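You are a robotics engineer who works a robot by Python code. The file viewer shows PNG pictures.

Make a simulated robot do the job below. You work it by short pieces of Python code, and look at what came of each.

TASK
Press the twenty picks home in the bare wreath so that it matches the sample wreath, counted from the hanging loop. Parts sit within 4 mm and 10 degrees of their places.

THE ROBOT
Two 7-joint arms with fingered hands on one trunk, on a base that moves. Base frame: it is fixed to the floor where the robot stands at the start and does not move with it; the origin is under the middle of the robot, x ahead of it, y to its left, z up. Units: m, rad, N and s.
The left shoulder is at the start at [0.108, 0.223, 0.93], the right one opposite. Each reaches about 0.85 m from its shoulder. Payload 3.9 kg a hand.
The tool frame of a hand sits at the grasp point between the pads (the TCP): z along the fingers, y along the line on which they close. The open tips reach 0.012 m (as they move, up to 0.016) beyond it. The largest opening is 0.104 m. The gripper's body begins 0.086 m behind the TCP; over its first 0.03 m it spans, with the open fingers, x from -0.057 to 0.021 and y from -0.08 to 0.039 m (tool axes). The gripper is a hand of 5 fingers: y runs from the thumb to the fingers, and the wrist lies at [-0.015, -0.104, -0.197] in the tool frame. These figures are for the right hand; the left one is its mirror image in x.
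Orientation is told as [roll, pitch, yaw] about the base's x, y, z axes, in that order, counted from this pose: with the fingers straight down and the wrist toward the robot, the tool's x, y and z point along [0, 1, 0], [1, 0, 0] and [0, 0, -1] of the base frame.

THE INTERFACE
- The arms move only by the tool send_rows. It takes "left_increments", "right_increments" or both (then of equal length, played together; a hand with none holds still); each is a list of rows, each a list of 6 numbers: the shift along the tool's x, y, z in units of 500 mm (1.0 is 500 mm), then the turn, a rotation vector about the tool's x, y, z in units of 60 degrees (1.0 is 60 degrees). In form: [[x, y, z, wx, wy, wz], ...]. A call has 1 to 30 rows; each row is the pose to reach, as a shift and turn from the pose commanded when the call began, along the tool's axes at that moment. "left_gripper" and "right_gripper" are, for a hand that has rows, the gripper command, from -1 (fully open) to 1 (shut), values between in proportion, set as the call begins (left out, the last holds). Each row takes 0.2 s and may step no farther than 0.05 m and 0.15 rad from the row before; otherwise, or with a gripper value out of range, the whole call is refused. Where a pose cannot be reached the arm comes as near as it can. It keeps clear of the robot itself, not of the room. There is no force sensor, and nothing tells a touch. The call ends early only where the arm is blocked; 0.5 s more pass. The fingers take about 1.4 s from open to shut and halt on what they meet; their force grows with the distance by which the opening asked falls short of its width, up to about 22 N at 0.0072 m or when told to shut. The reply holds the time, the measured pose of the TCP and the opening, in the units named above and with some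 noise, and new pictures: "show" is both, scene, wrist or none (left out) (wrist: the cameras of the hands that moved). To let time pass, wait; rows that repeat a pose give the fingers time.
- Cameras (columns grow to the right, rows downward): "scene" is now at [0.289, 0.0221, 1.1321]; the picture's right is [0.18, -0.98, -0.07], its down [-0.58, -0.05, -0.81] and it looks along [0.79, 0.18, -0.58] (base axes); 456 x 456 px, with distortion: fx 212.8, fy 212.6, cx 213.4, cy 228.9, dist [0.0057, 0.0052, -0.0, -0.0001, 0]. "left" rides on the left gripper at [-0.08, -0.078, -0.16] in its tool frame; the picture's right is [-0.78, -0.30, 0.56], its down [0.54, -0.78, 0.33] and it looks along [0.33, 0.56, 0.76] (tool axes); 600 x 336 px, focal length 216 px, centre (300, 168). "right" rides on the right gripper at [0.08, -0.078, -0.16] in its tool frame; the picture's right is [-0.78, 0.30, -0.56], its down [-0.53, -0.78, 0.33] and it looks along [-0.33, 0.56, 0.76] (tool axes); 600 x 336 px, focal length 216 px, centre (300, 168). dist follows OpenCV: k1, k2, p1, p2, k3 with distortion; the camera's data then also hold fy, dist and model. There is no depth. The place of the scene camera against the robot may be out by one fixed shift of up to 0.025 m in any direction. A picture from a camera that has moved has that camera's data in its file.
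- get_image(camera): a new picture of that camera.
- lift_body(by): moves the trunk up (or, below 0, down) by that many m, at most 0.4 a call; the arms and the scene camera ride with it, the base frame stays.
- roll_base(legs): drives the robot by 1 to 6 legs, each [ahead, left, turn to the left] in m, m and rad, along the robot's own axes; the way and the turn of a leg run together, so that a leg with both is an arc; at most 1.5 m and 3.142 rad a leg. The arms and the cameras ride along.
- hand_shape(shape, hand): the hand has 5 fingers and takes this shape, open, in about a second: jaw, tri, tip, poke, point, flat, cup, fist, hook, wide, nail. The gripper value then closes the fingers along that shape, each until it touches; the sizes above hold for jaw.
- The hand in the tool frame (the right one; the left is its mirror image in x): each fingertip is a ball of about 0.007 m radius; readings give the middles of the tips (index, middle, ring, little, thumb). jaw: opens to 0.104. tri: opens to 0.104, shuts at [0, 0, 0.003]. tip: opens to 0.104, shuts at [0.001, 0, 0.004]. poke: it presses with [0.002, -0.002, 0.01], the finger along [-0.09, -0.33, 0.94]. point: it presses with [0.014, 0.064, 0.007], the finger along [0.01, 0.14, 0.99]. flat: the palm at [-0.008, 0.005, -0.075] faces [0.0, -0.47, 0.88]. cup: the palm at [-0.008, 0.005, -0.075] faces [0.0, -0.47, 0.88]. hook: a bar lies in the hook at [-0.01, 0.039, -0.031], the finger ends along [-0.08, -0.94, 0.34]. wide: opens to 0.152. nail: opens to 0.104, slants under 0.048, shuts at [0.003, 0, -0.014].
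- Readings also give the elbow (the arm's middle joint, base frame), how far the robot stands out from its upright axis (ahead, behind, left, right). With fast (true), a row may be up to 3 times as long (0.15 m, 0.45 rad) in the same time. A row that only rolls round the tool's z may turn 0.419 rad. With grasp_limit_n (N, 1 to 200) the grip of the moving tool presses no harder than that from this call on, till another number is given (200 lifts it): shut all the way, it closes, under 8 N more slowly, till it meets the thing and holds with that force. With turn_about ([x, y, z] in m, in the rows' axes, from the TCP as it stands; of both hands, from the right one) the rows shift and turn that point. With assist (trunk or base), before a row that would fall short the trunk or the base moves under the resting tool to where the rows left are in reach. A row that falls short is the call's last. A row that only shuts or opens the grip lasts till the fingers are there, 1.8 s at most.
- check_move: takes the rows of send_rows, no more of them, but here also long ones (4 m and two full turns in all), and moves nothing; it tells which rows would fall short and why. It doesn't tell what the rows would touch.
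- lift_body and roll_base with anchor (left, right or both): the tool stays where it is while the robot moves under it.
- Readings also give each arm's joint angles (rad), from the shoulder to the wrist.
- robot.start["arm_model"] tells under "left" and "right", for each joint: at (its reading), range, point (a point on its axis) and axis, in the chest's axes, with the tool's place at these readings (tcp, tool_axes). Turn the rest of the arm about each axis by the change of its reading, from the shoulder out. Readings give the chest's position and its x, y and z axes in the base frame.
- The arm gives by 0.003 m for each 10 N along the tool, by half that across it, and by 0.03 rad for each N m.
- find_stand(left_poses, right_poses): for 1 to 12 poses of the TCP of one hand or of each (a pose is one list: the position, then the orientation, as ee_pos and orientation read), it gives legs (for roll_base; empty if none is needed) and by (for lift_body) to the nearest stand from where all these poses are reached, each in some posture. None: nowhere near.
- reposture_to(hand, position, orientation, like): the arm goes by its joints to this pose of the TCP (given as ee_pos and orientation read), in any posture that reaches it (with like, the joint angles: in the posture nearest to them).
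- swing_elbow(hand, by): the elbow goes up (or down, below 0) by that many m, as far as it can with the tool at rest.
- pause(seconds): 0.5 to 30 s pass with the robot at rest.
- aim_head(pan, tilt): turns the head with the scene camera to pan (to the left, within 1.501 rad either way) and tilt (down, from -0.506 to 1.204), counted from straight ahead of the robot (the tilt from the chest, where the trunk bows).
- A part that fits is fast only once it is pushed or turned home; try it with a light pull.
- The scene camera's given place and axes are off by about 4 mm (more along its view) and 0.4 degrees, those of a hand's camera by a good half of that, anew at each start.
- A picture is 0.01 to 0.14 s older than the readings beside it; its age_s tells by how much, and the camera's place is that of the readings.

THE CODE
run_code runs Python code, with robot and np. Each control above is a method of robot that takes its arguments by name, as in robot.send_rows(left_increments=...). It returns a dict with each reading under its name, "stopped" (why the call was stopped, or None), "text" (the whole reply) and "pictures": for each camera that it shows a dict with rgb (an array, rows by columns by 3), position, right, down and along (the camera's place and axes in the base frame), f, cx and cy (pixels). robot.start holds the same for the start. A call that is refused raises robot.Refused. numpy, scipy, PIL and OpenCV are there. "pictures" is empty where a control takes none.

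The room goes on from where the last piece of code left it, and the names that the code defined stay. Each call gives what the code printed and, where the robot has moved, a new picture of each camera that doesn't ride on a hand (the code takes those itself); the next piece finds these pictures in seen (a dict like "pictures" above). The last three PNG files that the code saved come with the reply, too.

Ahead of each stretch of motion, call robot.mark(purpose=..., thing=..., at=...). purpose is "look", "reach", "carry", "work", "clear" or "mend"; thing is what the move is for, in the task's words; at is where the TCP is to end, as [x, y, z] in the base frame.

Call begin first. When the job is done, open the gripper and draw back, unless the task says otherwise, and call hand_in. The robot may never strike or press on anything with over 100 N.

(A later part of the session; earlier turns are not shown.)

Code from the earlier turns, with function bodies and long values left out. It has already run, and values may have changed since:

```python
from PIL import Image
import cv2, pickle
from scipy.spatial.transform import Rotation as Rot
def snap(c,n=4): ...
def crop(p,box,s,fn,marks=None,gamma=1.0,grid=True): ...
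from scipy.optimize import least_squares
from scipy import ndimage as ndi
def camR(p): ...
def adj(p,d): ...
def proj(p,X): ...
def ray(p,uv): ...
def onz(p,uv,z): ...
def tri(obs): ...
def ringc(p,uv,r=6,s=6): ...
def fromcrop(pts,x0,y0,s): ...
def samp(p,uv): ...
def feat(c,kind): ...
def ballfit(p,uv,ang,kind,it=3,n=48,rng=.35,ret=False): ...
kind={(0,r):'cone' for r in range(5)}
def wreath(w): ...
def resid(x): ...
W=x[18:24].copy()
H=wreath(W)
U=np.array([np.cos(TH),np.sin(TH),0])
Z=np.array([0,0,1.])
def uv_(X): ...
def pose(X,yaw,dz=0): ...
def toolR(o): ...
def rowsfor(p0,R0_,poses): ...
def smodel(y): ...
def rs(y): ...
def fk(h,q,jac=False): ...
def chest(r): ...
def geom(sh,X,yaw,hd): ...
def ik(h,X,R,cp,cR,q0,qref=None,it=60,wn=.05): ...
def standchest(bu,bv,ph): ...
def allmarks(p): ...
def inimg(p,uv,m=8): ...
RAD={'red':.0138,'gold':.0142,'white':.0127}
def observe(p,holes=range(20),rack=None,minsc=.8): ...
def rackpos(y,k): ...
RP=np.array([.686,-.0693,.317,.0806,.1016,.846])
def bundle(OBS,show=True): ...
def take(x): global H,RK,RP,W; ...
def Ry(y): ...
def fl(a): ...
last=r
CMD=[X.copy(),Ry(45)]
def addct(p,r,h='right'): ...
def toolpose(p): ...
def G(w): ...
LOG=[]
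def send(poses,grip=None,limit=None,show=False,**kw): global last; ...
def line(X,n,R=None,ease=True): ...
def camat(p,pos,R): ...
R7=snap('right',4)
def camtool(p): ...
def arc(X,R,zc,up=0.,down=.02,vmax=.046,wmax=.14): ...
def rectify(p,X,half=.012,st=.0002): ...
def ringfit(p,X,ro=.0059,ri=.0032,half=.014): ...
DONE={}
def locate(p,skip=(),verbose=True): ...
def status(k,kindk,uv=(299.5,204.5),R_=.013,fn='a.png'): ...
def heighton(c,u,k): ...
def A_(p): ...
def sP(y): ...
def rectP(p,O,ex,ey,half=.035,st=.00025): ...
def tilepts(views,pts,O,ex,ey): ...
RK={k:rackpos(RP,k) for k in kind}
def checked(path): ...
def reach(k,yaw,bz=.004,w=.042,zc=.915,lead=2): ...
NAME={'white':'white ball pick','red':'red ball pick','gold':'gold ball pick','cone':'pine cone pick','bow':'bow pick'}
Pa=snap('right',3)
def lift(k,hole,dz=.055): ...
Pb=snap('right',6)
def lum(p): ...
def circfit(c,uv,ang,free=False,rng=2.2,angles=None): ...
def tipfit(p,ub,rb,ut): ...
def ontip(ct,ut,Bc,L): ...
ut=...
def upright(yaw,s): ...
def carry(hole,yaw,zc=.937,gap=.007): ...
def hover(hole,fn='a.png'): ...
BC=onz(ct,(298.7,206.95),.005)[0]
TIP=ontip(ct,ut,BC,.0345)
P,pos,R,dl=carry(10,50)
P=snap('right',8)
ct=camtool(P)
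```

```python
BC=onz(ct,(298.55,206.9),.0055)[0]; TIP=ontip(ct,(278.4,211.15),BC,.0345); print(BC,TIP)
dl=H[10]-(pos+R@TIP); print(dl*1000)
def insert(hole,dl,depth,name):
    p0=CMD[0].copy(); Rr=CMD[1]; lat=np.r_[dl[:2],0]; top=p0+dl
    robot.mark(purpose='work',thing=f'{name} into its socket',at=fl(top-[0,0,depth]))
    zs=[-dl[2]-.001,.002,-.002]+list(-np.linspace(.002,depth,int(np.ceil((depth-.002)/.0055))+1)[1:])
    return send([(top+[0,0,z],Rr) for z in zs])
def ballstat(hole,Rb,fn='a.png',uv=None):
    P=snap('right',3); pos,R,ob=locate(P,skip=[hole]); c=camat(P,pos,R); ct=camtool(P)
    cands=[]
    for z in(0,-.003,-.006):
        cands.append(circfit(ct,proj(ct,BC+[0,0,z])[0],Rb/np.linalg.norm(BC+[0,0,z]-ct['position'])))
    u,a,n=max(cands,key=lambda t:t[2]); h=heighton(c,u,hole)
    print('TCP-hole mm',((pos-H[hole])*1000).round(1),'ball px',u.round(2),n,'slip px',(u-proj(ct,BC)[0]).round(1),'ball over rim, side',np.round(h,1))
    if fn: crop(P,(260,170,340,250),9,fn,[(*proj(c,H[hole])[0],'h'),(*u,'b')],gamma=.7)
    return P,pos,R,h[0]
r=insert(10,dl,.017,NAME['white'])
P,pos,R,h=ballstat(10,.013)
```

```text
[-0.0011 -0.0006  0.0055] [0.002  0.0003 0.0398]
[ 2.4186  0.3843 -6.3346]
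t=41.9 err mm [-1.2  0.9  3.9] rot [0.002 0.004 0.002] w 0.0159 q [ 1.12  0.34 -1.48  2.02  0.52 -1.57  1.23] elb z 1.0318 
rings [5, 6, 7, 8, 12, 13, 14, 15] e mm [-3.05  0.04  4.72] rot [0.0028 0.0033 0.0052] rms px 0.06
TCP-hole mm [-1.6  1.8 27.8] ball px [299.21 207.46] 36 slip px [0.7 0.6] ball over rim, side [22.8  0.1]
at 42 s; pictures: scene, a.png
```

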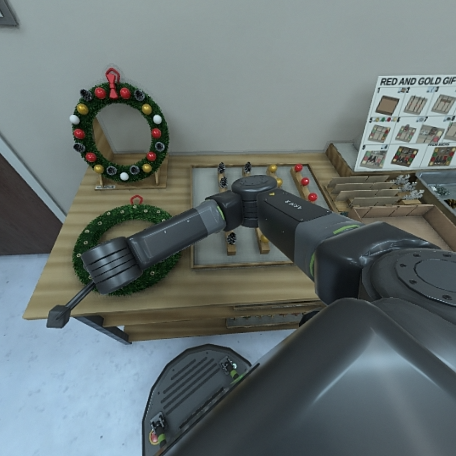

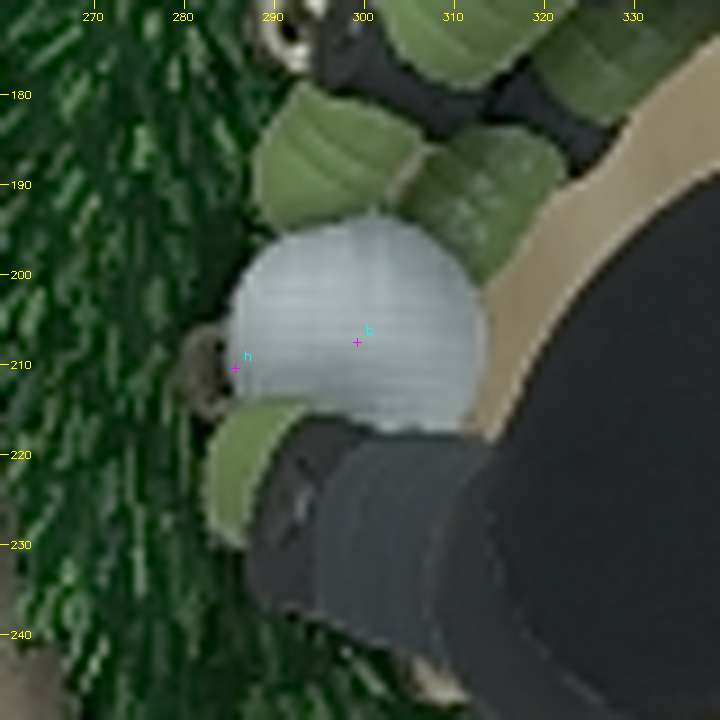

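```python
r=send(line(CMD[0]-[0,0,.007],2,ease=False))
P,pos,R,h=ballstat(10,.013)
r=send(line(CMD[0]-[0,0,.003],1,ease=False))
P,pos,R,h=ballstat(10,.013,'b.png')
```

```text
t=42.8 err mm [-1.   0.4  6.7] rot [0.004 0.007 0.004] w 0.016 q [ 1.11  0.34 -1.48  2.01  0.5  -1.56  1.23] elb z 1.0261 
rings [6, 7, 8, 12] e mm [-2.81  0.58  6.38] rot [0.0022 0.0027 0.0038] rms px 0.11
TCP-hole mm [-1.4  2.4 22.4] ball px [299.25 207.63] 32 slip px [0.7 0.7] ball over rim, side [18.   0.3]
t=43.2 err mm [-1.3  0.6  9.4] rot [0.006 0.006 0.002] w 0.0159 q [ 1.1   0.34 -1.48  2.01  0.5  -1.56  1.23] elb z 1.0236 
rings [8] e mm [ 5.04 -0.9   0.2 ] rot [-0.0001 -0.0001  0.0025] rms px 0.01
TCP-hole mm [ 6.5  0.9 13.2] ball px [299.52 207.79] 34 slip px [1.  0.9] ball over rim, side [18.4 -3.4]
at 43 s; pictures: scene, a.png, b.png
```

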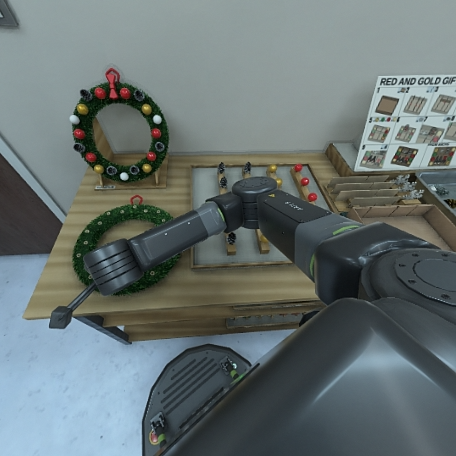

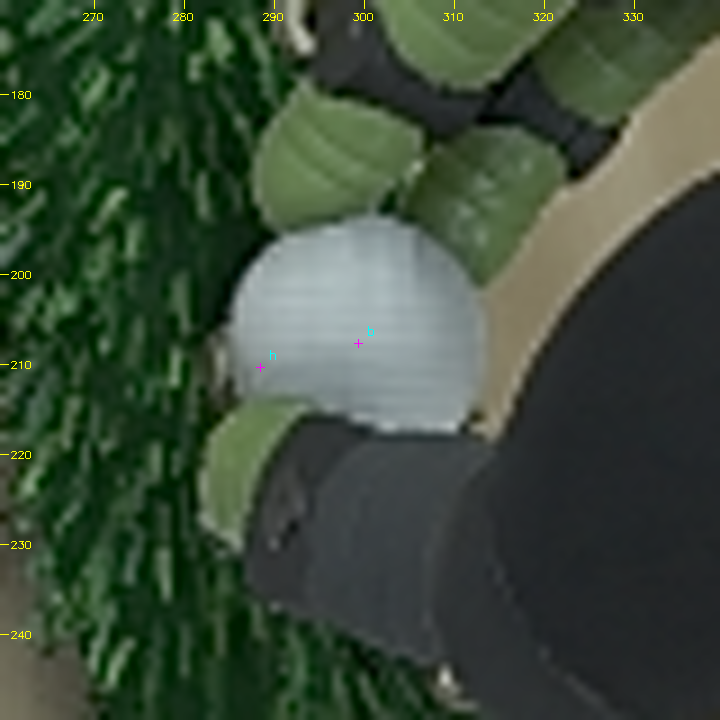

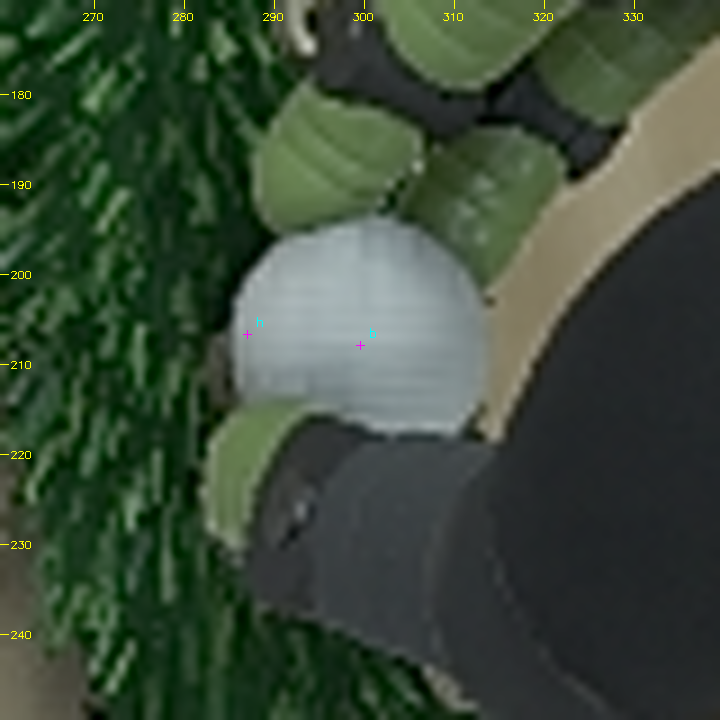

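```python
def locate(p,skip=(),verbose=True):
    tp,tR=toolpose(p); p0=(np.array(last['right_ee_pos'])+tp)/2
    R0_=Rot.from_matrix([tR,toolR(last['right_orientation'])]).mean().as_matrix()
    e=np.zeros(6)
    for it in range(2):
        pc=camat(p,p0+e[:3],Rot.from_rotvec(e[3:]).as_matrix()@R0_); ob={}
        for k in range(20):
            if k in DONE or k in skip or (H[k]-pc['position'])@pc['along']<.05: continue
            if inimg(p,proj(pc,H[k])[0],10):
                u,sc,_=ringfit(pc,H[k],half=.015 if it==0 else .011)
                if sc>.8: ob[k]=u
        ks=list(ob); Uv=np.array([ob[k] for k in ks]).reshape(-1,2)
        def res(e):
            c=camat(p,p0+e[:3],Rot.from_rotvec(e[3:]).as_matrix()@R0_)
            return np.r_[((proj(c,H[ks])-Uv)/.15).ravel() if ks else [],e[:2]/.003,e[2]/.001,e[3:5]/.003,e[5]/.012]
        s=least_squares(res,e,loss='soft_l1',x_scale=.001); e=s.x
    pos,R=p0+e[:3],Rot.from_rotvec(e[3:]).as_matrix()@R0_
    if verbose: print('rings',ks,'vs meas mm',(e[:3]*1000).round(1),'rot',e[3:].round(4),'rms px',(.15*np.sqrt(np.mean(s.fun[:-6]**2))).round(2) if ks else None)
    return pos,R,ob
P,pos,R,h=ballstat(10,.013,'b.png'); seat=np.array(last['right_ee_pos'])
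robot.mark(purpose='work',thing='light pull on the white ball pick',at=fl(seat+[0,0,.003]))
r=send(line(np.r_[CMD[0][:2],seat[2]+.004],2,ease=False),grip=1,limit=6)
P,pos,R,h=ballstat(10,.013)
```

```text
rings [5, 6, 7, 8, 12, 13, 14, 15, 16] vs meas mm [-2.1 -0.7 -0.1] rot [ 0.0018 -0.001   0.0051] rms px 0.04
TCP-hole mm [-1.9  2.  22.6] ball px [299.51 207.83] 33 slip px [1.  0.9] ball over rim, side [17.8 -0. ]
t=44.1 err mm [ 0.8  0.  -1.8] rot [-0.002  0.003  0.002] w 0.0159 q [ 1.11  0.34 -1.48  2.01  0.51 -1.57  1.23] elb z 1.0292 
rings [5, 6, 7, 8, 12, 13, 14, 15, 16] vs meas mm [-4.9 -1.  -0.2] rot [ 0.0025 -0.0015  0.0009] rms px 0.05
TCP-hole mm [-2.6  1.6 24.6] ball px [298.54 207.46] 36 slip px [-0.   0.6] ball over rim, side [17.3  0.2]
at 44 s; pictures: scene, b.png, a.png
```

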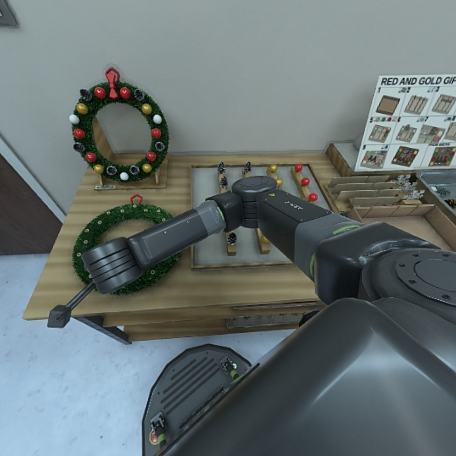

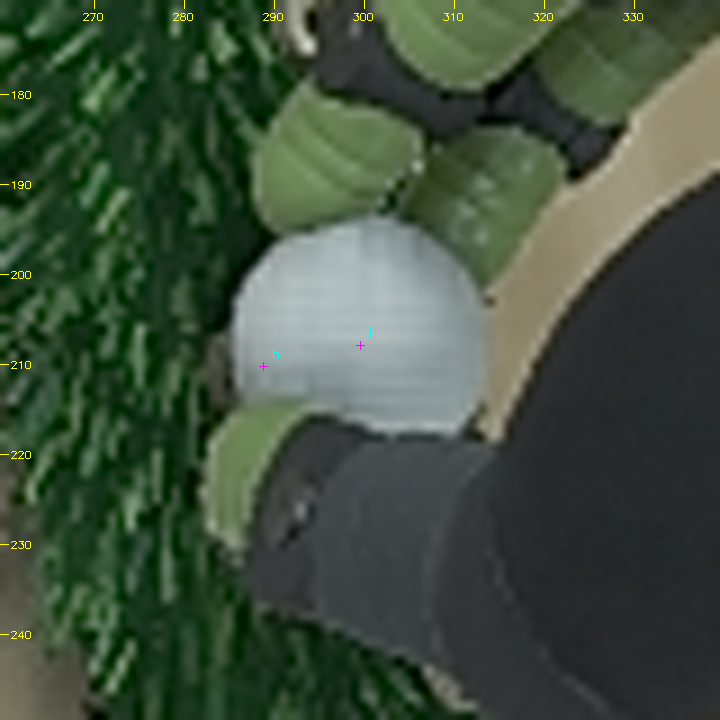

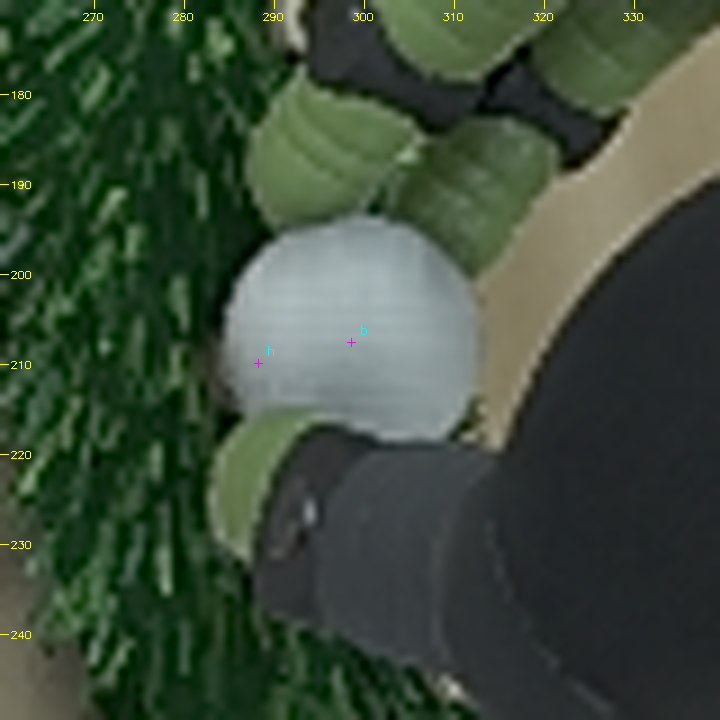

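```python
def track(P,pos,R):
    "shift the wreath model so that it agrees with the measured hand pose"
    global H
    tp,tR=toolpose(P); pm=(np.array(last['right_ee_pos'])+tp)/2; Rm=Rot.from_matrix([tR,toolR(last['right_orientation'])]).mean().as_matrix()
    dy=Rot.from_matrix(Rm@R.T).as_rotvec()[2]
    W[:2]=(pm+Rot.from_euler('z',dy).apply(W[:3]-pos))[:2]; W[3]+=dy; H=wreath(W); print('wreath',W[:4])
track(P,pos,R); DONE[10]='white'
def reach(k,yaw,bz=.0035,w=.042,zc=.915,lead=2,sink=.002):
    Rg=Ry(yaw); X=RK[k]-Rg@np.array([0,-.0002,bz])
    path=[(CMD[0]-[0,0,sink],CMD[1])]*lead+arc(X,Rg,zc,up=.025,down=.03)
    checked(path)
    robot.mark(purpose='reach',thing=NAME[kind[k]],at=fl(X))
    return send(path,grip=G(w))
def ballingrasp(k,bz=.0035):
    P=snap('right',3); ct=camtool(P); Rb=RAD[kind[k]]
    zt=(last['right_ee_pos'][2]+toolpose(P)[0][2]+CMD[0][2])/3-RK[k][2]; X=np.array([0,0,zt])
    u,a,n=circfit(ct,proj(ct,X)[0],Rb/np.linalg.norm(X-ct['position']),rng=3.5); uf,af,nf=circfit(ct,u,a,free=True)
    B=onz(ct,u,zt)[0]; print('ball in tool mm',(B*1000).round(1),n,'apparent R',(np.sin(af)*np.linalg.norm(B-ct['position'])*1000).round(2))
    crop(P,(260,170,340,250),8,'a.png',[(*u,'b')],gamma=.8)
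    return B
r=reach((1,3),30); B=ballingrasp((1,3))
```

```text
wreath [0.6138 0.2259 0.8292 0.3239]
t=49.0 err mm [-0.  -1.   1.3] rot [0.001 0.001 0.004] w 0.0425 q [ 0.95  1.38 -1.19  1.54  1.31 -0.67  0.25] elb z 1.1361 
ball in tool mm [1.4 0.1 4.2] 70 apparent R 13.08
at 49 s; pictures: scene, a.png
```

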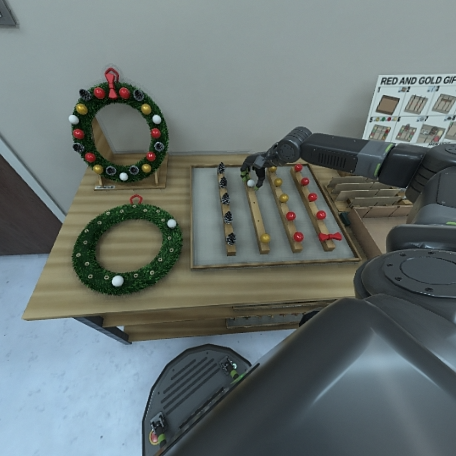

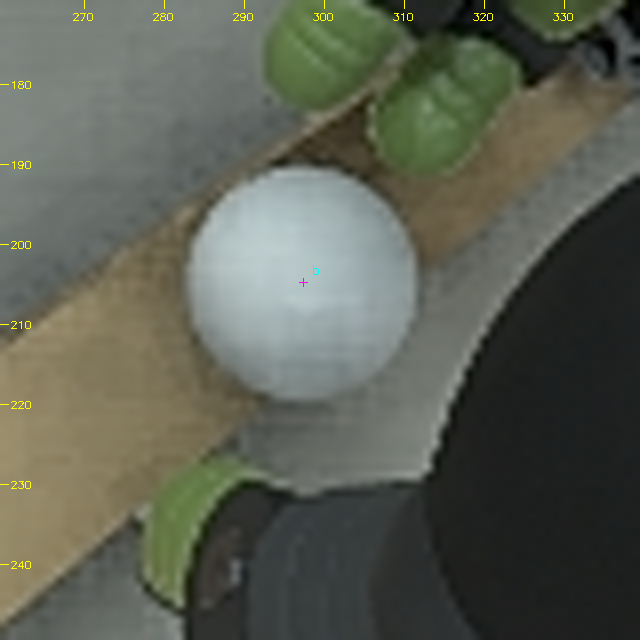

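```python
NAT=np.array([.0003,0,.003])
def close(B,limit=13,nat=None):
    d=CMD[1]@(B-(NAT if nat is None else nat)); X=CMD[0]+d
    r=send([(X,CMD[1])]*3,grip=1,limit=limit); print(np.array(r['right_fingertips'])[[0,1,4]].round(4).tolist()); return r
LEN={'white':.0345,'red':.0355,'gold':.0355}
def inhand(P,kd,z=.003):
    global BC,TIP
    ct=camtool(P); X=np.array([0,0,z]); D=np.linalg.norm(X-ct['position'])
    u,a,n=circfit(ct,proj(ct,X)[0],RAD[kd]/D)
    ut,sc=tipfit(P,u,RAD[kd]/D*216,proj(ct,X+[0,0,LEN[kd]])[0])
    BC=onz(ct,u,z)[0]; TIP=ontip(ct,ut,BC,LEN[kd])
    print('ball',(BC*1000).round(1),n,'tip',(TIP*1000).round(1),round(sc,2),'lean deg',np.degrees((TIP-BC)[:2]/LEN[kd]).round(1),np.array(last['right_fingertips'])[[0,1,4]].round(4).tolist())
    crop(P,(260,180,330,240),11,'b.png',[(*u,'b'),(*ut,'t')],gamma=.8)
    return sc
close(B); Pb=lift((1,3),16); inhand(Pb,'white')
```

```text
t=50.9 err mm [-0.2 -0.7  2.5] rot [0.001 0.001 0.006] w 0.0164 q [ 0.95  1.38 -1.19  1.55  1.29 -0.66  0.27] elb z 1.1361 
[[0.0092, 0.0138, 0.0039], [-0.0085, 0.0162, 0.0049], [0.0009, -0.0189, 0.0029]]
t=52.4 err mm [ 0.9 -0.5 -2.2] rot [0.001 0.001 0.006] w 0.0175 q [ 1.02  1.42 -1.13  1.59  1.34 -0.8   0.24] elb z 1.1473 
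ball [-0.9 -1.8  3. ] 30 tip [-1.7  0.9 37.4] 0.97 lean deg [-1.4  4.5] [[0.0092, 0.0138, 0.0039], [-0.0085, 0.0162, 0.0049], [0.0009, -0.0189, 0.0029]]
at 52 s; pictures: scene, b.png
```

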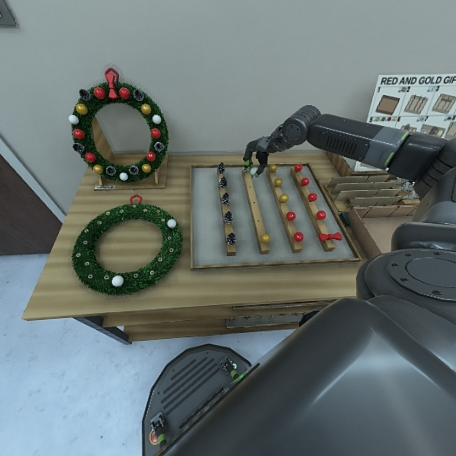

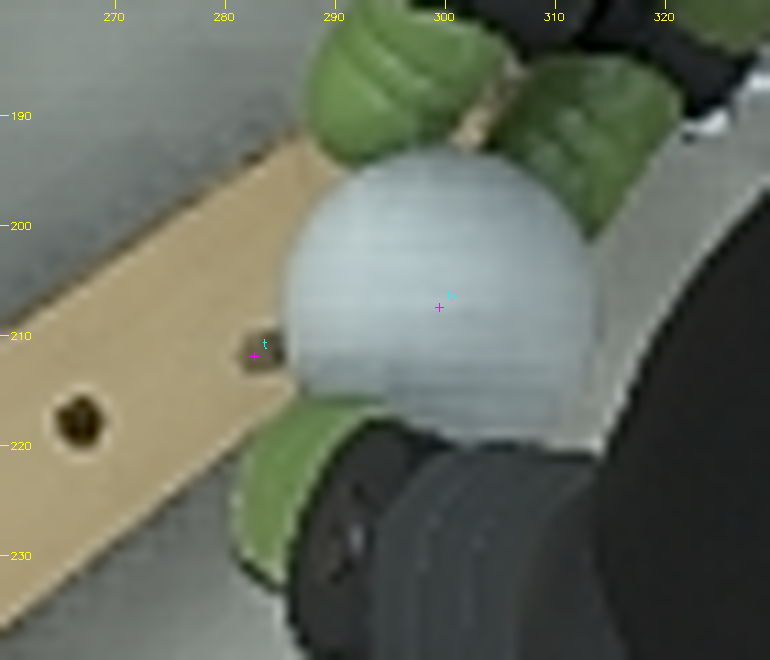

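```python
inhand(Pb,'white',.0045)
P,pos,R,dl=carry(16,62)
```

```text
ball [-1.6 -0.6  4.5] 26 tip [-2.4  1.5 38.9] 0.97 lean deg [-1.4  3.6] [[0.0092, 0.0138, 0.0039], [-0.0085, 0.0162, 0.0049], [0.0009, -0.0189, 0.0029]]
t=56.9 err mm [1.3 0.1 0.1] rot [-0.003 -0.002 -0.003] w 0.016 q [ 1.29  0.12 -1.31  1.04  1.   -1.04  0.39] elb z 1.0847 
rings [12, 13, 14, 15, 19] vs meas mm [-0.1 -0.3  0.5] rot [-0.0003  0.001   0.0002] rms px 0.04
to go mm [-0.76 -0.5  -7.47] own ring [-0.37 -0.12] 0.8
at 57 s; pictures: scene, b.png, a.png
```

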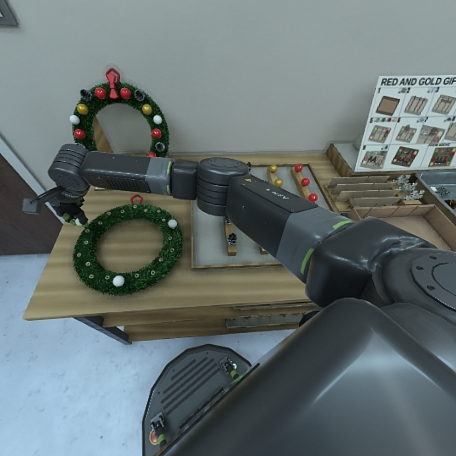

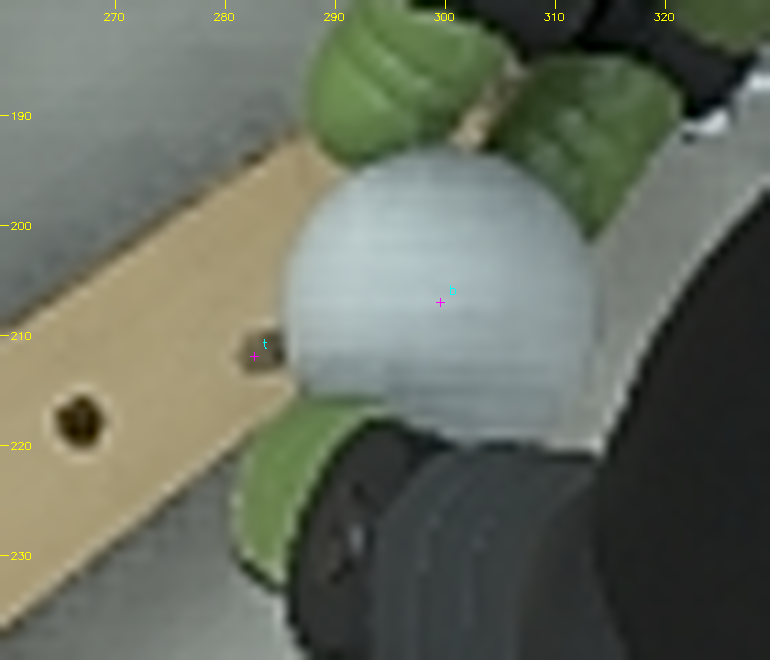

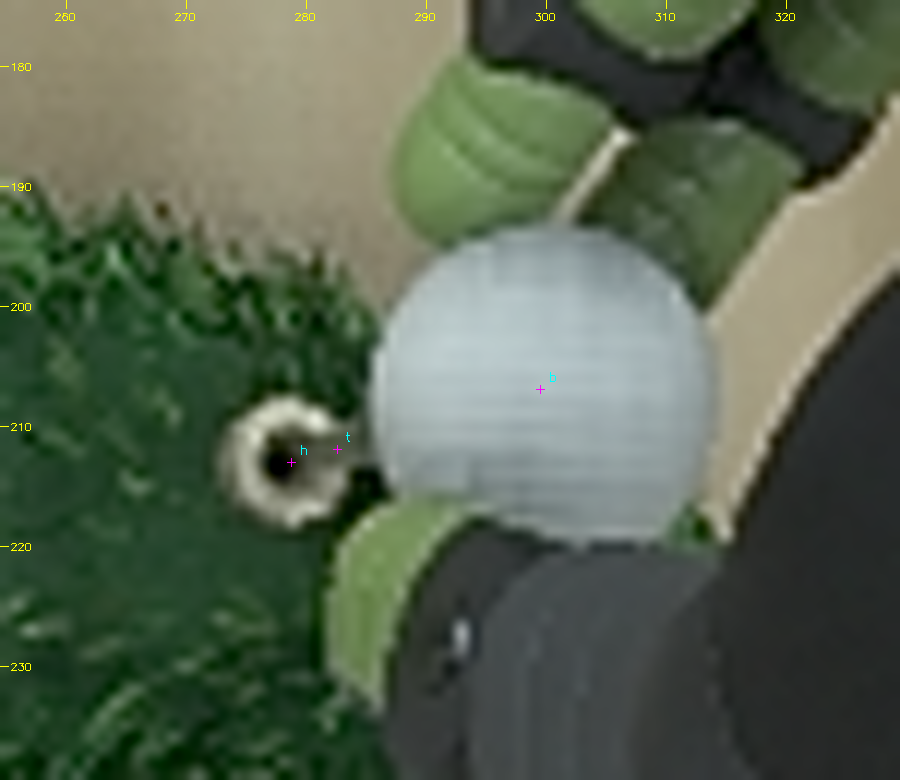

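```python
def press_ball(hole,kd,dl):
    Rb=RAD[kd]; home=17.5+(Rb-.013)*1000
    insert(hole,dl,.008,NAME[kd])
    P,pos,R,h=ballstat(hole,Rb)
    exp=LEN[kd]*1000-8
    if not(h<exp+5.5 and (pos+R@TIP-H[hole])[2]<-.003): raise RuntimeError('not sure it entered')
    return seat_ball(hole,kd,pos,R)
def seat_ball(hole,kd,pos,R):
    Rb=RAD[kd]; home=.0175+(Rb-.013)
    rest=(pos+R@BC-H[hole])[2]-home; lag=last['right_ee_pos'][2]-CMD[0][2]
    send(line(CMD[0]-[0,0,rest+.0075-lag],4,ease=False),grip=1,limit=20)
    P,pos,R,h=ballstat(hole,Rb)
    if h>home*1000+1.5: raise RuntimeError('not home')
    return pull_ball(hole,kd)
def pull_ball(hole,kd):
    Rb=RAD[kd]; seat=np.array(last['right_ee_pos'])
    robot.mark(purpose='work',thing='light pull on the '+NAME[kd],at=fl(seat+[0,0,.003]))
    send(line(np.r_[CMD[0][:2],seat[2]+.0035],2,ease=False),grip=1,limit=10)
    P,pos,R,h=ballstat(hole,Rb,'b.png'); track(P,pos,R)
    if h>(.0175+Rb-.013)*1000+1.5: raise RuntimeError('came loose')
    DONE[hole]=kd
press_ball(16,'white',dl)
```

```text
t=58.5 err mm [0.4 0.8 0.5] rot [ 0.    -0.001 -0.004] w 0.0163 q [ 1.27  0.12 -1.32  1.03  0.99 -1.01  0.39] elb z 1.0753 
rings [12, 13, 14, 15, 19] vs meas mm [-0.4 -0.9  0.6] rot [-0.0003  0.0016  0.0003] rms px 0.03
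TCP-hole mm [-1.9  0.5 31.7] ball px [299.82 207.1 ] 27 slip px [0.3 0.1] ball over rim, side [26.4 -0.5]
t=59.8 err mm [0.4 0.8 4.2] rot [ 0.001 -0.002 -0.004] w 0.0167 q [ 1.27  0.12 -1.35  1.    1.   -0.98  0.39] elb z 1.0697 
rings [12, 13, 14, 15, 18, 19] vs meas mm [-0.3 -0.   1.2] rot [-0.0002  0.0011  0.0008] rms px 0.03
TCP-hole mm [-1.5  1.5 19.4] ball px [300.24 207.08] 28 slip px [0.8 0.1] ball over rim, side [16.1  0.1]
t=60.7 err mm [ 0.3  0.1 -1.4] rot [-0.003 -0.001 -0.003] w 0.017 q [ 1.27  0.12 -1.35  1.02  1.   -0.99  0.4 ] elb z 1.0719 
rings [12, 13, 14, 15, 18, 19] vs meas mm [-0.   0.1  1.1] rot [0.0003 0.0002 0.0005] rms px 0.04
TCP-hole mm [-1.7  1.1 20.6] ball px [300.04 207.18] 34 slip px [0.6 0.2] ball over rim, side [16.4 -0.2]
wreath [0.6137 0.2258 0.8292 0.3234]
at 61 s; pictures: scene, a.png, b.png
```

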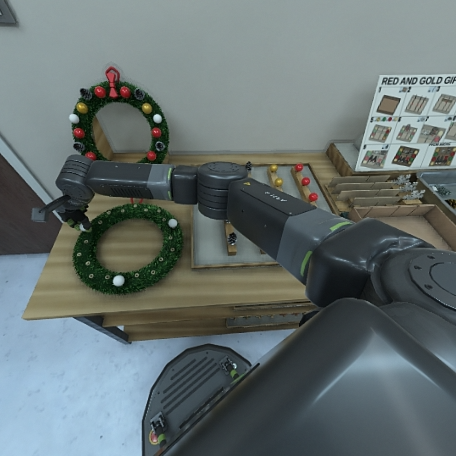

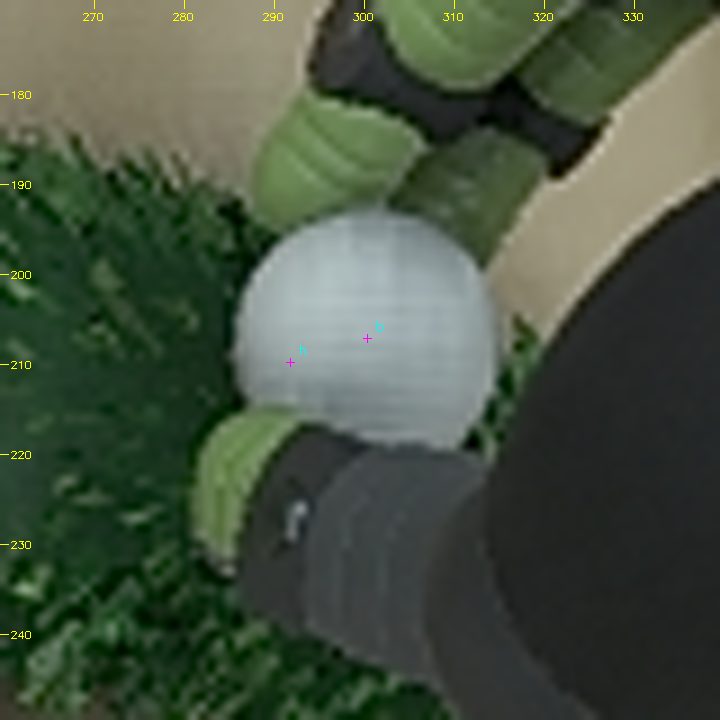

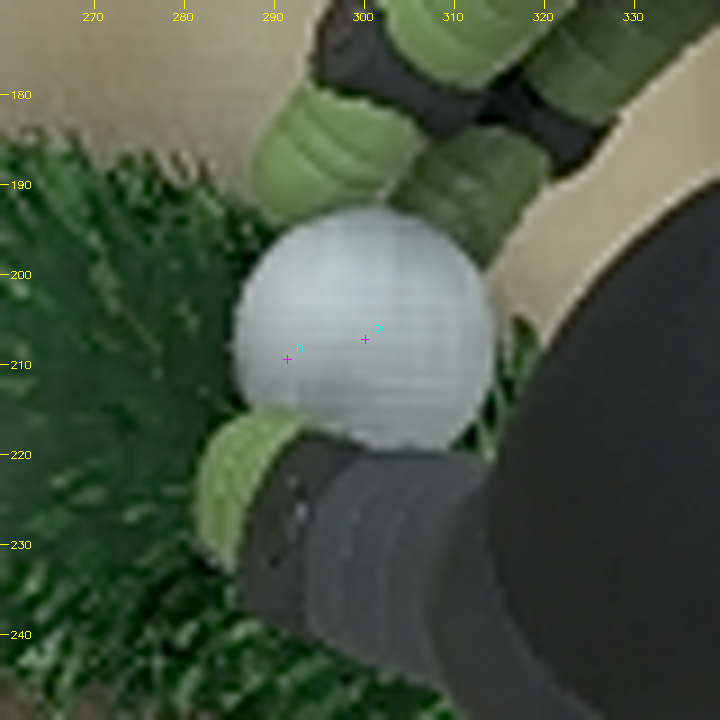

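```python
NAT=np.array([.0,-.0003,.0025])
VIEWS=[]
def placed(P,pos,R):
    c=camat(P,pos,R); out={}
    for k,kd in DONE.items():
        if kd not in RAD: continue
        X=H[k]+[0,0,RAD[kd]+.004]; D=np.linalg.norm(X-c['position']); uv=proj(c,X)[0]
        if (X-c['position'])@c['along']<.06 or not inimg(P,uv,4+.016/D*216*1.3): continue
        try: u,a,n=circfit(c|{'nofinger':False},uv,RAD[kd]/D,rng=2.5)
        except Exception: continue
        if n>=28:
            Rz=Rot.from_euler('z',-W[3]); out[k]=np.round(heighton(c,u,k),1).tolist()+[n]
            VIEWS.append((k,Rz.apply(c['position']-H[k]),Rz.apply(ray(c,u)[0])))
    print('placed (height, side, n)',out)
def grab(k,hole,yaw,zin=None):
    reach(k,yaw,bz=.002); B=ballingrasp(k); z0=last['right_ee_pos'][2]
    B2=B.copy(); 
    if abs(B[2]-NAT[2])<.0015:
        B2[2]=NAT[2]
    close(B2); z=B[2]+(last['right_ee_pos'][2]-z0)*.5+(CMD[0][2]-LOG[-2][1][2])*.5
    Pb=lift(k,hole); inhand(Pb,kind[k],z); return Pb
Pb=grab((1,0),8,50)
```

```text
t=65.5 err mm [ 1.3 -0.9 -0.4] rot [0.    0.    0.002] w 0.0414 q [ 0.98  1.85 -1.59  2.31  0.88 -0.38  0.51] elb z 1.2218 
ball in tool mm [0.3 0.8 1.5] 21 apparent R 14.94
t=66.6 err mm [ 1.  -0.7 -1.7] rot [0.    0.    0.002] w 0.0233 q [ 0.98  1.84 -1.59  2.31  0.88 -0.39  0.51] elb z 1.2154 
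[[0.0088, 0.0167, 0.0042], [-0.0089, 0.0181, 0.0039], [-0.0001, -0.022, 0.0029]]
t=67.9 err mm [-1.6 -0.9 -0.7] rot [-0.    -0.001  0.002] w 0.0209 q [ 0.97  1.95 -1.41  2.38  1.19 -0.48  0.31] elb z 1.2416 
ball [-0.2  0.8  0.8] 26 tip [-0.  -2.5 36.2] 0.8 lean deg [ 0.3 -5.4] [[0.0088, 0.0167, 0.0042], [-0.0089, 0.0181, 0.0039], [0.0, -0.0193, 0.003]]
at 68 s; pictures: scene, a.png, b.png
```

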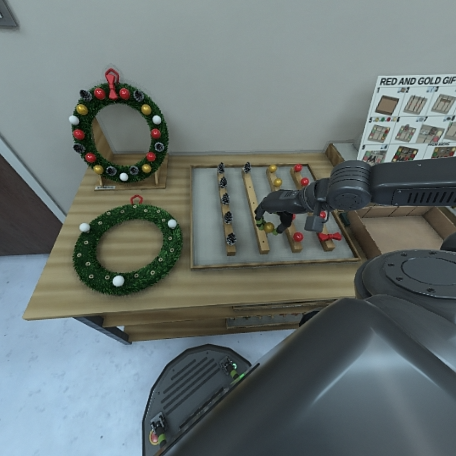

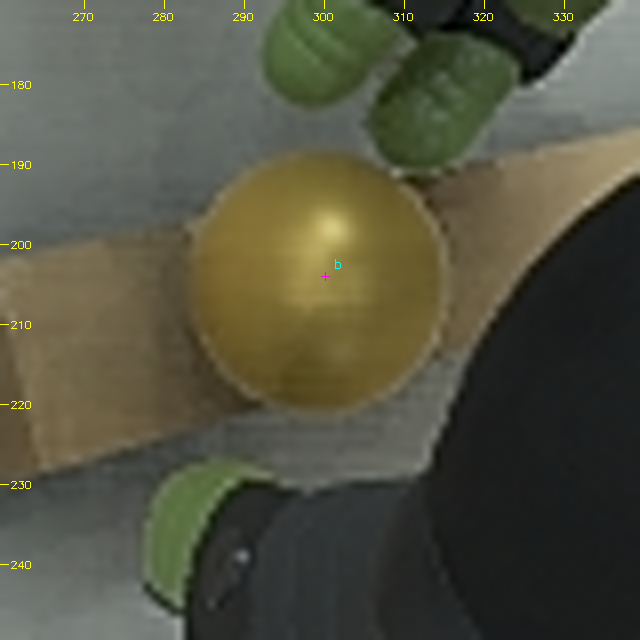

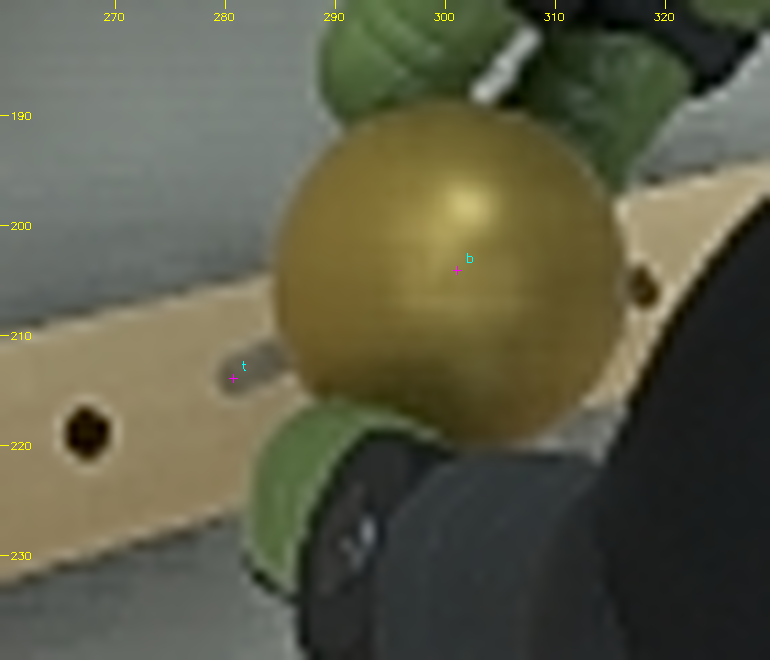

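```python
RAD['gold']=.0145; LEN['gold']=.036; RK={k:rackpos(RP,k) for k in kind}
inhand(Pb,'gold',.0005)
P,pos,R,dl=carry(8,50); placed(P,pos,R)
```

```text
ball [0.3 0.1 0.5] 41 tip [-0.2 -2.3 36.4] 0.89 lean deg [-0.8 -3.9] [[0.0088, 0.0167, 0.0042], [-0.0089, 0.0181, 0.0039], [0.0, -0.0193, 0.003]]
Traceback (most recent call last):
  File "code46", line 3, in <module>
    P,pos,R,dl=carry(8,50); placed(P,pos,R)
               ~~~~~^^^^^^
  File "code36", line 6, in carry
    r=send(checked(arc(X,Rg,zc,down=.025)))
           ~~~~~~~^^^^^^^^^^^^^^^^^^^^^^^^
  File "code32", line 9, in checked
    if not t.startswith('every row'): raise RuntimeError(t)
                                      ^^^^^^^^^^^^^^^^^^^^^
RuntimeError: right hand would fall short: row 3, 4, 5, 6, 7, 8, 9 (row 3: joint 4 at its end (1 is at the shoulder); short by 0.012 m and 0.0 rad; another posture of the arm reaches the last pose; with assist the robot looks for a place from which the rows are in reach)
right fingertips at the last pose, as now bent (base frame): [[0.534, 0.135, 0.87], [0.551, 0.129, 0.87], [0.556, 0.096, 0.937], [0.566, 0.092, 0.942], [0.529, 0.098, 0.868]]
at 68 s; pictures: scene, b.png
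```

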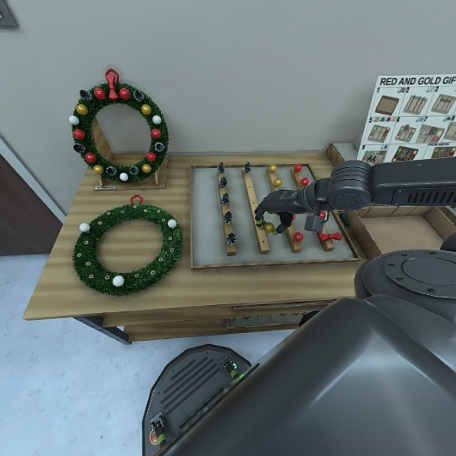

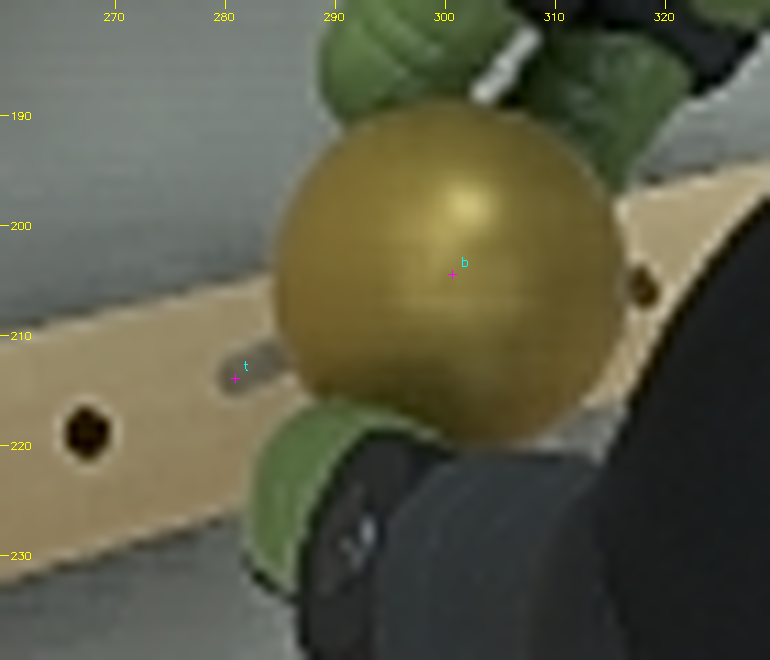

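```python
def wristD(p,R):
    cp,cR=chest(last); return np.linalg.norm(p+R@np.array([-.015,-.104,-.197])-(cp+cR@np.array([.0371,-.2228,0])))
def arc0(X,R,zc,up=0.,down=.02,bulge=0.,vmax=.046,wmax=.14):
    p0,Ra=CMD; X=np.array(X,float); rv=Rot.from_matrix(R@Ra.T).as_rotvec(); ang=np.linalg.norm(rv)
    a=p0+[0,0,up]; b=X+[0,0,down]; zc=max(zc,a[2],b[2]); A=np.r_[a[:2],zc]; B=np.r_[b[:2],zc]
    L=np.linalg.norm(B-A); e=(B-A)/max(L,1e-9); c=min(.06,L/2)
    t=np.linspace(0,1,60)[:,None]
    bez=lambda p,q,r:(1-t)**2*p+2*t*(1-t)*q+t*t*r
    pts=np.vstack([p0+(a-p0)*t,bez(a,A,A+c*e),A+c*e+(B-A-2*c*e)*t,bez(B-c*e,B,b),b+(X-b)*t])
    g=np.clip((pts-A)@e/max(L,1e-9),0,1); pts=pts+bulge*np.sin(np.pi*g)[:,None]*U
    ds=np.linalg.norm(np.diff(pts,axis=0),axis=1); s=np.r_[0,np.cumsum(ds)]
    s0,s1=s[59],s[-60]; f=np.clip((s-s0)/max(s1-s0,1e-9),0,1)
    v=np.minimum(vmax,np.minimum(.012+.75*s,.008+.6*(s[-1]-s)))
    dt=np.maximum(ds/((v[1:]+v[:-1])/2),np.diff(f)*ang/wmax); T=np.r_[0,np.cumsum(dt)]; n=int(np.ceil(T[-1]))
    return [(np.array([np.interp(T[-1]*i/n,T,pts[:,j]) for j in range(3)]),Rot.from_rotvec(rv*np.interp(T[-1]*i/n,T,f)).as_matrix()@Ra) for i in range(1,n+1)]
def arc(X,R,zc,up=0.,down=.02):
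    for bu in np.arange(0,.16,.015):
        path=arc0(X,R,zc,up,down,bu); D=[wristD(*q) for q in path]
        ends=min(wristD(np.r_[CMD[0][:2],zc],CMD[1]),wristD(np.r_[X[:2],zc],R))
        if min(D)>min(.245,ends-.004): break
    print('path rows',len(path),'bulge',round(bu,3),'D',round(min(D),3),round(max(D),3))
    return path
P,pos,R,dl=carry(8,50,zc=.932); placed(P,pos,R)
```

```text
path rows 11 bulge 0.03 D 0.253 0.299
t=70.9 err mm [ 0.5 -0.  -0.5] rot [-0.001  0.003  0.001] w 0.0208 q [ 1.02  0.7  -1.4   2.3   0.43 -1.42  1.22] elb z 1.0358 
rings [9, 11, 12, 13, 14, 15, 17, 18] vs meas mm [-1.1  1.5  0.7] rot [ 0.002  -0.0017 -0.0002] rms px 0.05
to go mm [ 0.92 -1.51 -7.56] own ring [-0.16  0.03] 0.79
placed (height, side, n) {10: [17.0, -0.3, 64], 16: [16.8, -0.1, 46]}
at 71 s; pictures: scene, a.png
```

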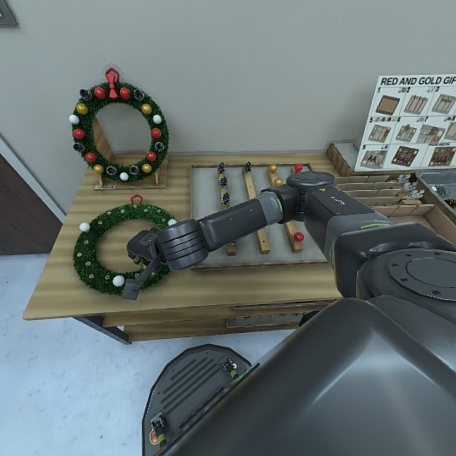

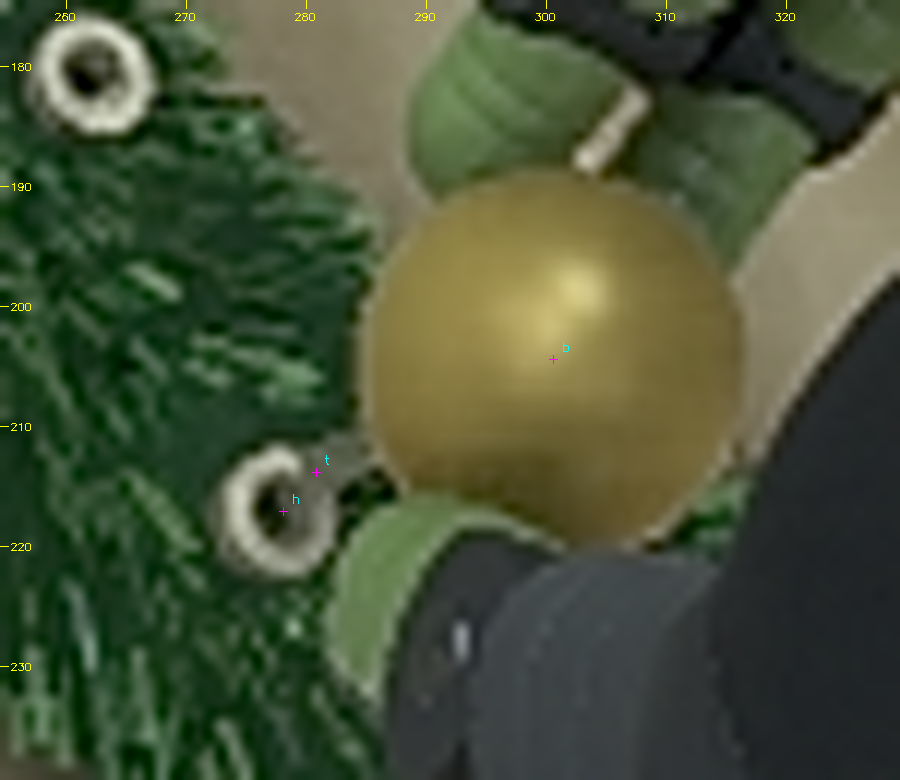

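```python
def seat_ball(hole,kd,pos,R):
    Rb=RAD[kd]; home=Rb+.004
    rest=(pos+R@BC-H[hole])[2]-home; lag=last['right_ee_pos'][2]-CMD[0][2]
    send(line(CMD[0]-[0,0,rest+.0065-lag],4,ease=False),grip=1,limit=20)
    P,pos,R,h=ballstat(hole,Rb)
    if h>home*1000+1.8: raise RuntimeError('not home')
    return pull_ball(hole,kd)
press_ball(8,'gold',dl)
```

```text
t=72.3 err mm [-0.3 -1.   1.2] rot [-0.001  0.003  0.001] w 0.0211 q [ 0.99  0.71 -1.42  2.29  0.39 -1.39  1.22] elb z 1.0312 
rings [9, 11, 12, 13, 14, 15, 17, 19] vs meas mm [-0.6  1.7  0.5] rot [ 0.0031 -0.0003  0.0008] rms px 0.06
TCP-hole mm [ 0.8 -1.1 29.6] ball px [300.78 204.7 ] 28 slip px [0.2 0.3] ball over rim, side [29.4 -1.3]
t=73.3 err mm [0.8 1.  4.4] rot [-0.001  0.004  0.002] w 0.0204 q [ 0.96  0.71 -1.43  2.26  0.36 -1.36  1.21] elb z 1.024 
rings [9, 11, 12, 13, 14, 15, 17, 19] vs meas mm [-1.9  0.6  0.7] rot [ 0.0009 -0.0007 -0.0006] rms px 0.06
TCP-hole mm [ 0.3 -0.  16.8] ball px [303.69 202.45] 25 slip px [ 3.1 -2. ] ball over rim, side [21.8  0.6]
Traceback (most recent call last):
  File "code48", line 8, in <module>
    press_ball(8,'gold',dl)
    ~~~~~~~~~~^^^^^^^^^^^^^
  File "code44", line 7, in press_ball
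    return seat_ball(hole,kd,pos,R)
  File "code48", line 6, in seat_ball
    if h>home*1000+1.8: raise RuntimeError('not home')
                        ^^^^^^^^^^^^^^^^^^^^^^^^^^^^^^
RuntimeError: not home
at 73 s; pictures: scene, a.png
```

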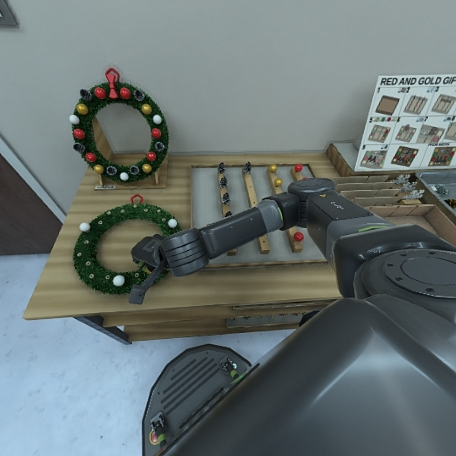

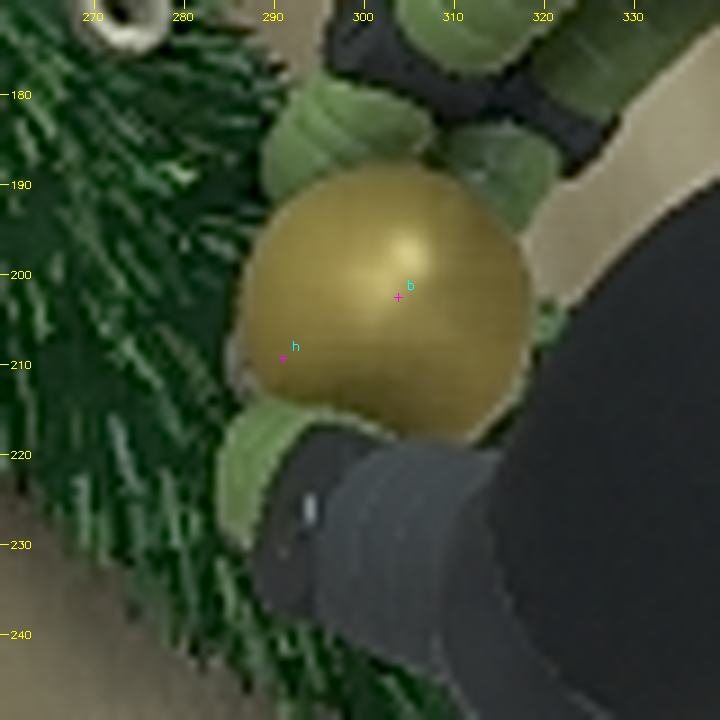

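```python
def circfit(c,uv,ang,free=False,rng=3.,angles=None):
    "centre (and radius) that puts most colour edge on the outline"
    from scipy.optimize import minimize
    x0,y0=int(uv[0]),int(uv[1]); m=int(ang*c['f']*2.2+rng+6); Hh,Ww=c['rgb'].shape[:2]
    xa,ya=max(x0-m,0),max(y0-m,0); I=c['rgb'][ya:y0+m+1,xa:x0+m+1].astype(np.float32); s=4
    I=cv2.resize(I,None,fx=s,fy=s,interpolation=cv2.INTER_CUBIC); I=np.sqrt(np.clip(I,1,None))*16
    gx=np.stack([ndi.gaussian_filter(I[...,i],1.6,order=(0,1)) for i in range(3)],-1)*s; gy=np.stack([ndi.gaussian_filter(I[...,i],1.6,order=(1,0)) for i in range(3)],-1)*s
    d0=ray(c,uv)[0]; a=np.cross(d0,c['down']);a/=np.linalg.norm(a);b=np.cross(d0,a); th=np.arange(90)*2*np.pi/90
    Rc=camR(c)
    def pr(D): q=D@Rc; return np.stack([c['f']*q[:,0]/q[:,2]+c['cx']-.5,c.get('fy',c['f'])*q[:,1]/q[:,2]+c['cy']-.5],1)
    ring=np.cos(th)[:,None]*a+np.sin(th)[:,None]*b
    def ed(x):
        d=d0+(x[0]*a+x[1]*b)/c['f']; an=ang+(x[2]/c['f'] if len(x)>2 else 0)
        Uu=pr(d+np.tan(an)*ring); t=np.roll(Uu,-1,0)-np.roll(Uu,1,0); t/=np.linalg.norm(t,axis=1)[:,None]
        X=((Uu[:,0]-xa+.5)*s-.5).astype(np.float32)[None];Y=((Uu[:,1]-ya+.5)*s-.5).astype(np.float32)[None]
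        g=cv2.remap(gx,X,Y,cv2.INTER_LINEAR)[0]*t[:,1:2]-cv2.remap(gy,X,Y,cv2.INTER_LINEAR)[0]*t[:,0:1]
        return np.sqrt((g**2).mean(1))
    sc=lambda x:np.sqrt(ed(x)+2).mean()
    g=np.arange(-rng,rng+.01,.5); best=max((sc((i,j)),i,j) for i in g for j in g)
    x=np.array(list(best[1:])+([0] if free else []))
    o=minimize(lambda x:-sc(x),x,method='Nelder-Mead',options=dict(xatol=.02,fatol=1e-4,initial_simplex=[x]+[x+.3*e for e in np.eye(len(x))]))
    d=d0+(o.x[0]*a+o.x[1]*b)/c['f']
    return proj(c,c['position']+d)[0],ang+(o.x[2]/c['f'] if free else 0),int((ed(o.x)>8).sum())
def ballstat(hole,Rb,fn='a.png',uv=None):
    P=snap('right',3); pos,R,ob=locate(P,skip=[hole]); c=camat(P,pos,R); ct=camtool(P)
    u=proj(ct,BC+[0,0,-.002])[0]; z=BC[2]
    for it in range(2):
        u,a,n=circfit(ct,u,Rb/np.linalg.norm(onz(ct,u,z)[0]-ct['position']),rng=4 if it==0 else 1); h=heighton(c,u,hole)
        z=np.clip((pos-H[hole])[2]-h[0]/1000,BC[2]-.008,BC[2]+.002)
    print('TCP-hole mm',((pos-H[hole])*1000).round(1),'ball px',u.round(2),n,'slip px',(u-proj(ct,BC)[0]).round(1),'ball over rim, side',np.round(h,1))
    if fn:
        im=crop(P,(260,170,340,250),8,None,[(*proj(c,H[hole])[0],'h'),(*u,'b')],gamma=.7)
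        cv2.circle(im,(int((u[0]-259.5)*8),int((u[1]-169.5)*8)),int(a*216*8*1.02),(255,0,255),1); Image.fromarray(im).save(fn)
    return P,pos,R,h[0]
P,pos,R,h=ballstat(8,RAD['gold'])
for P_,z,Rb in((R7,.002,.013),(Pb,.0005,.0145),(Pa,.004,.013)):
    ct=camtool(P_); D=np.linalg.norm([0,0,z]-ct['position']); u,a,n=circfit(ct,(300,205),Rb/D,free=True); print(u,np.sin(a)*D,n)
```

```text
rings [9, 11, 12, 13, 14, 15, 17, 19] vs meas mm [-1.9  0.6  0.7] rot [ 0.0009 -0.0007 -0.0006] rms px 0.06
TCP-hole mm [ 0.3 -0.  16.8] ball px [302.41 203.55] 68 slip px [ 1.8 -0.9] ball over rim, side [19.5  0.2]
[299.5182 204.1877] 0.012862460437540147 71
[300.5369 204.6916] 0.014596330024891682 82
[299.7994 205.6526] 0.013184591197905403 87
at 73 s; pictures: a.png
```

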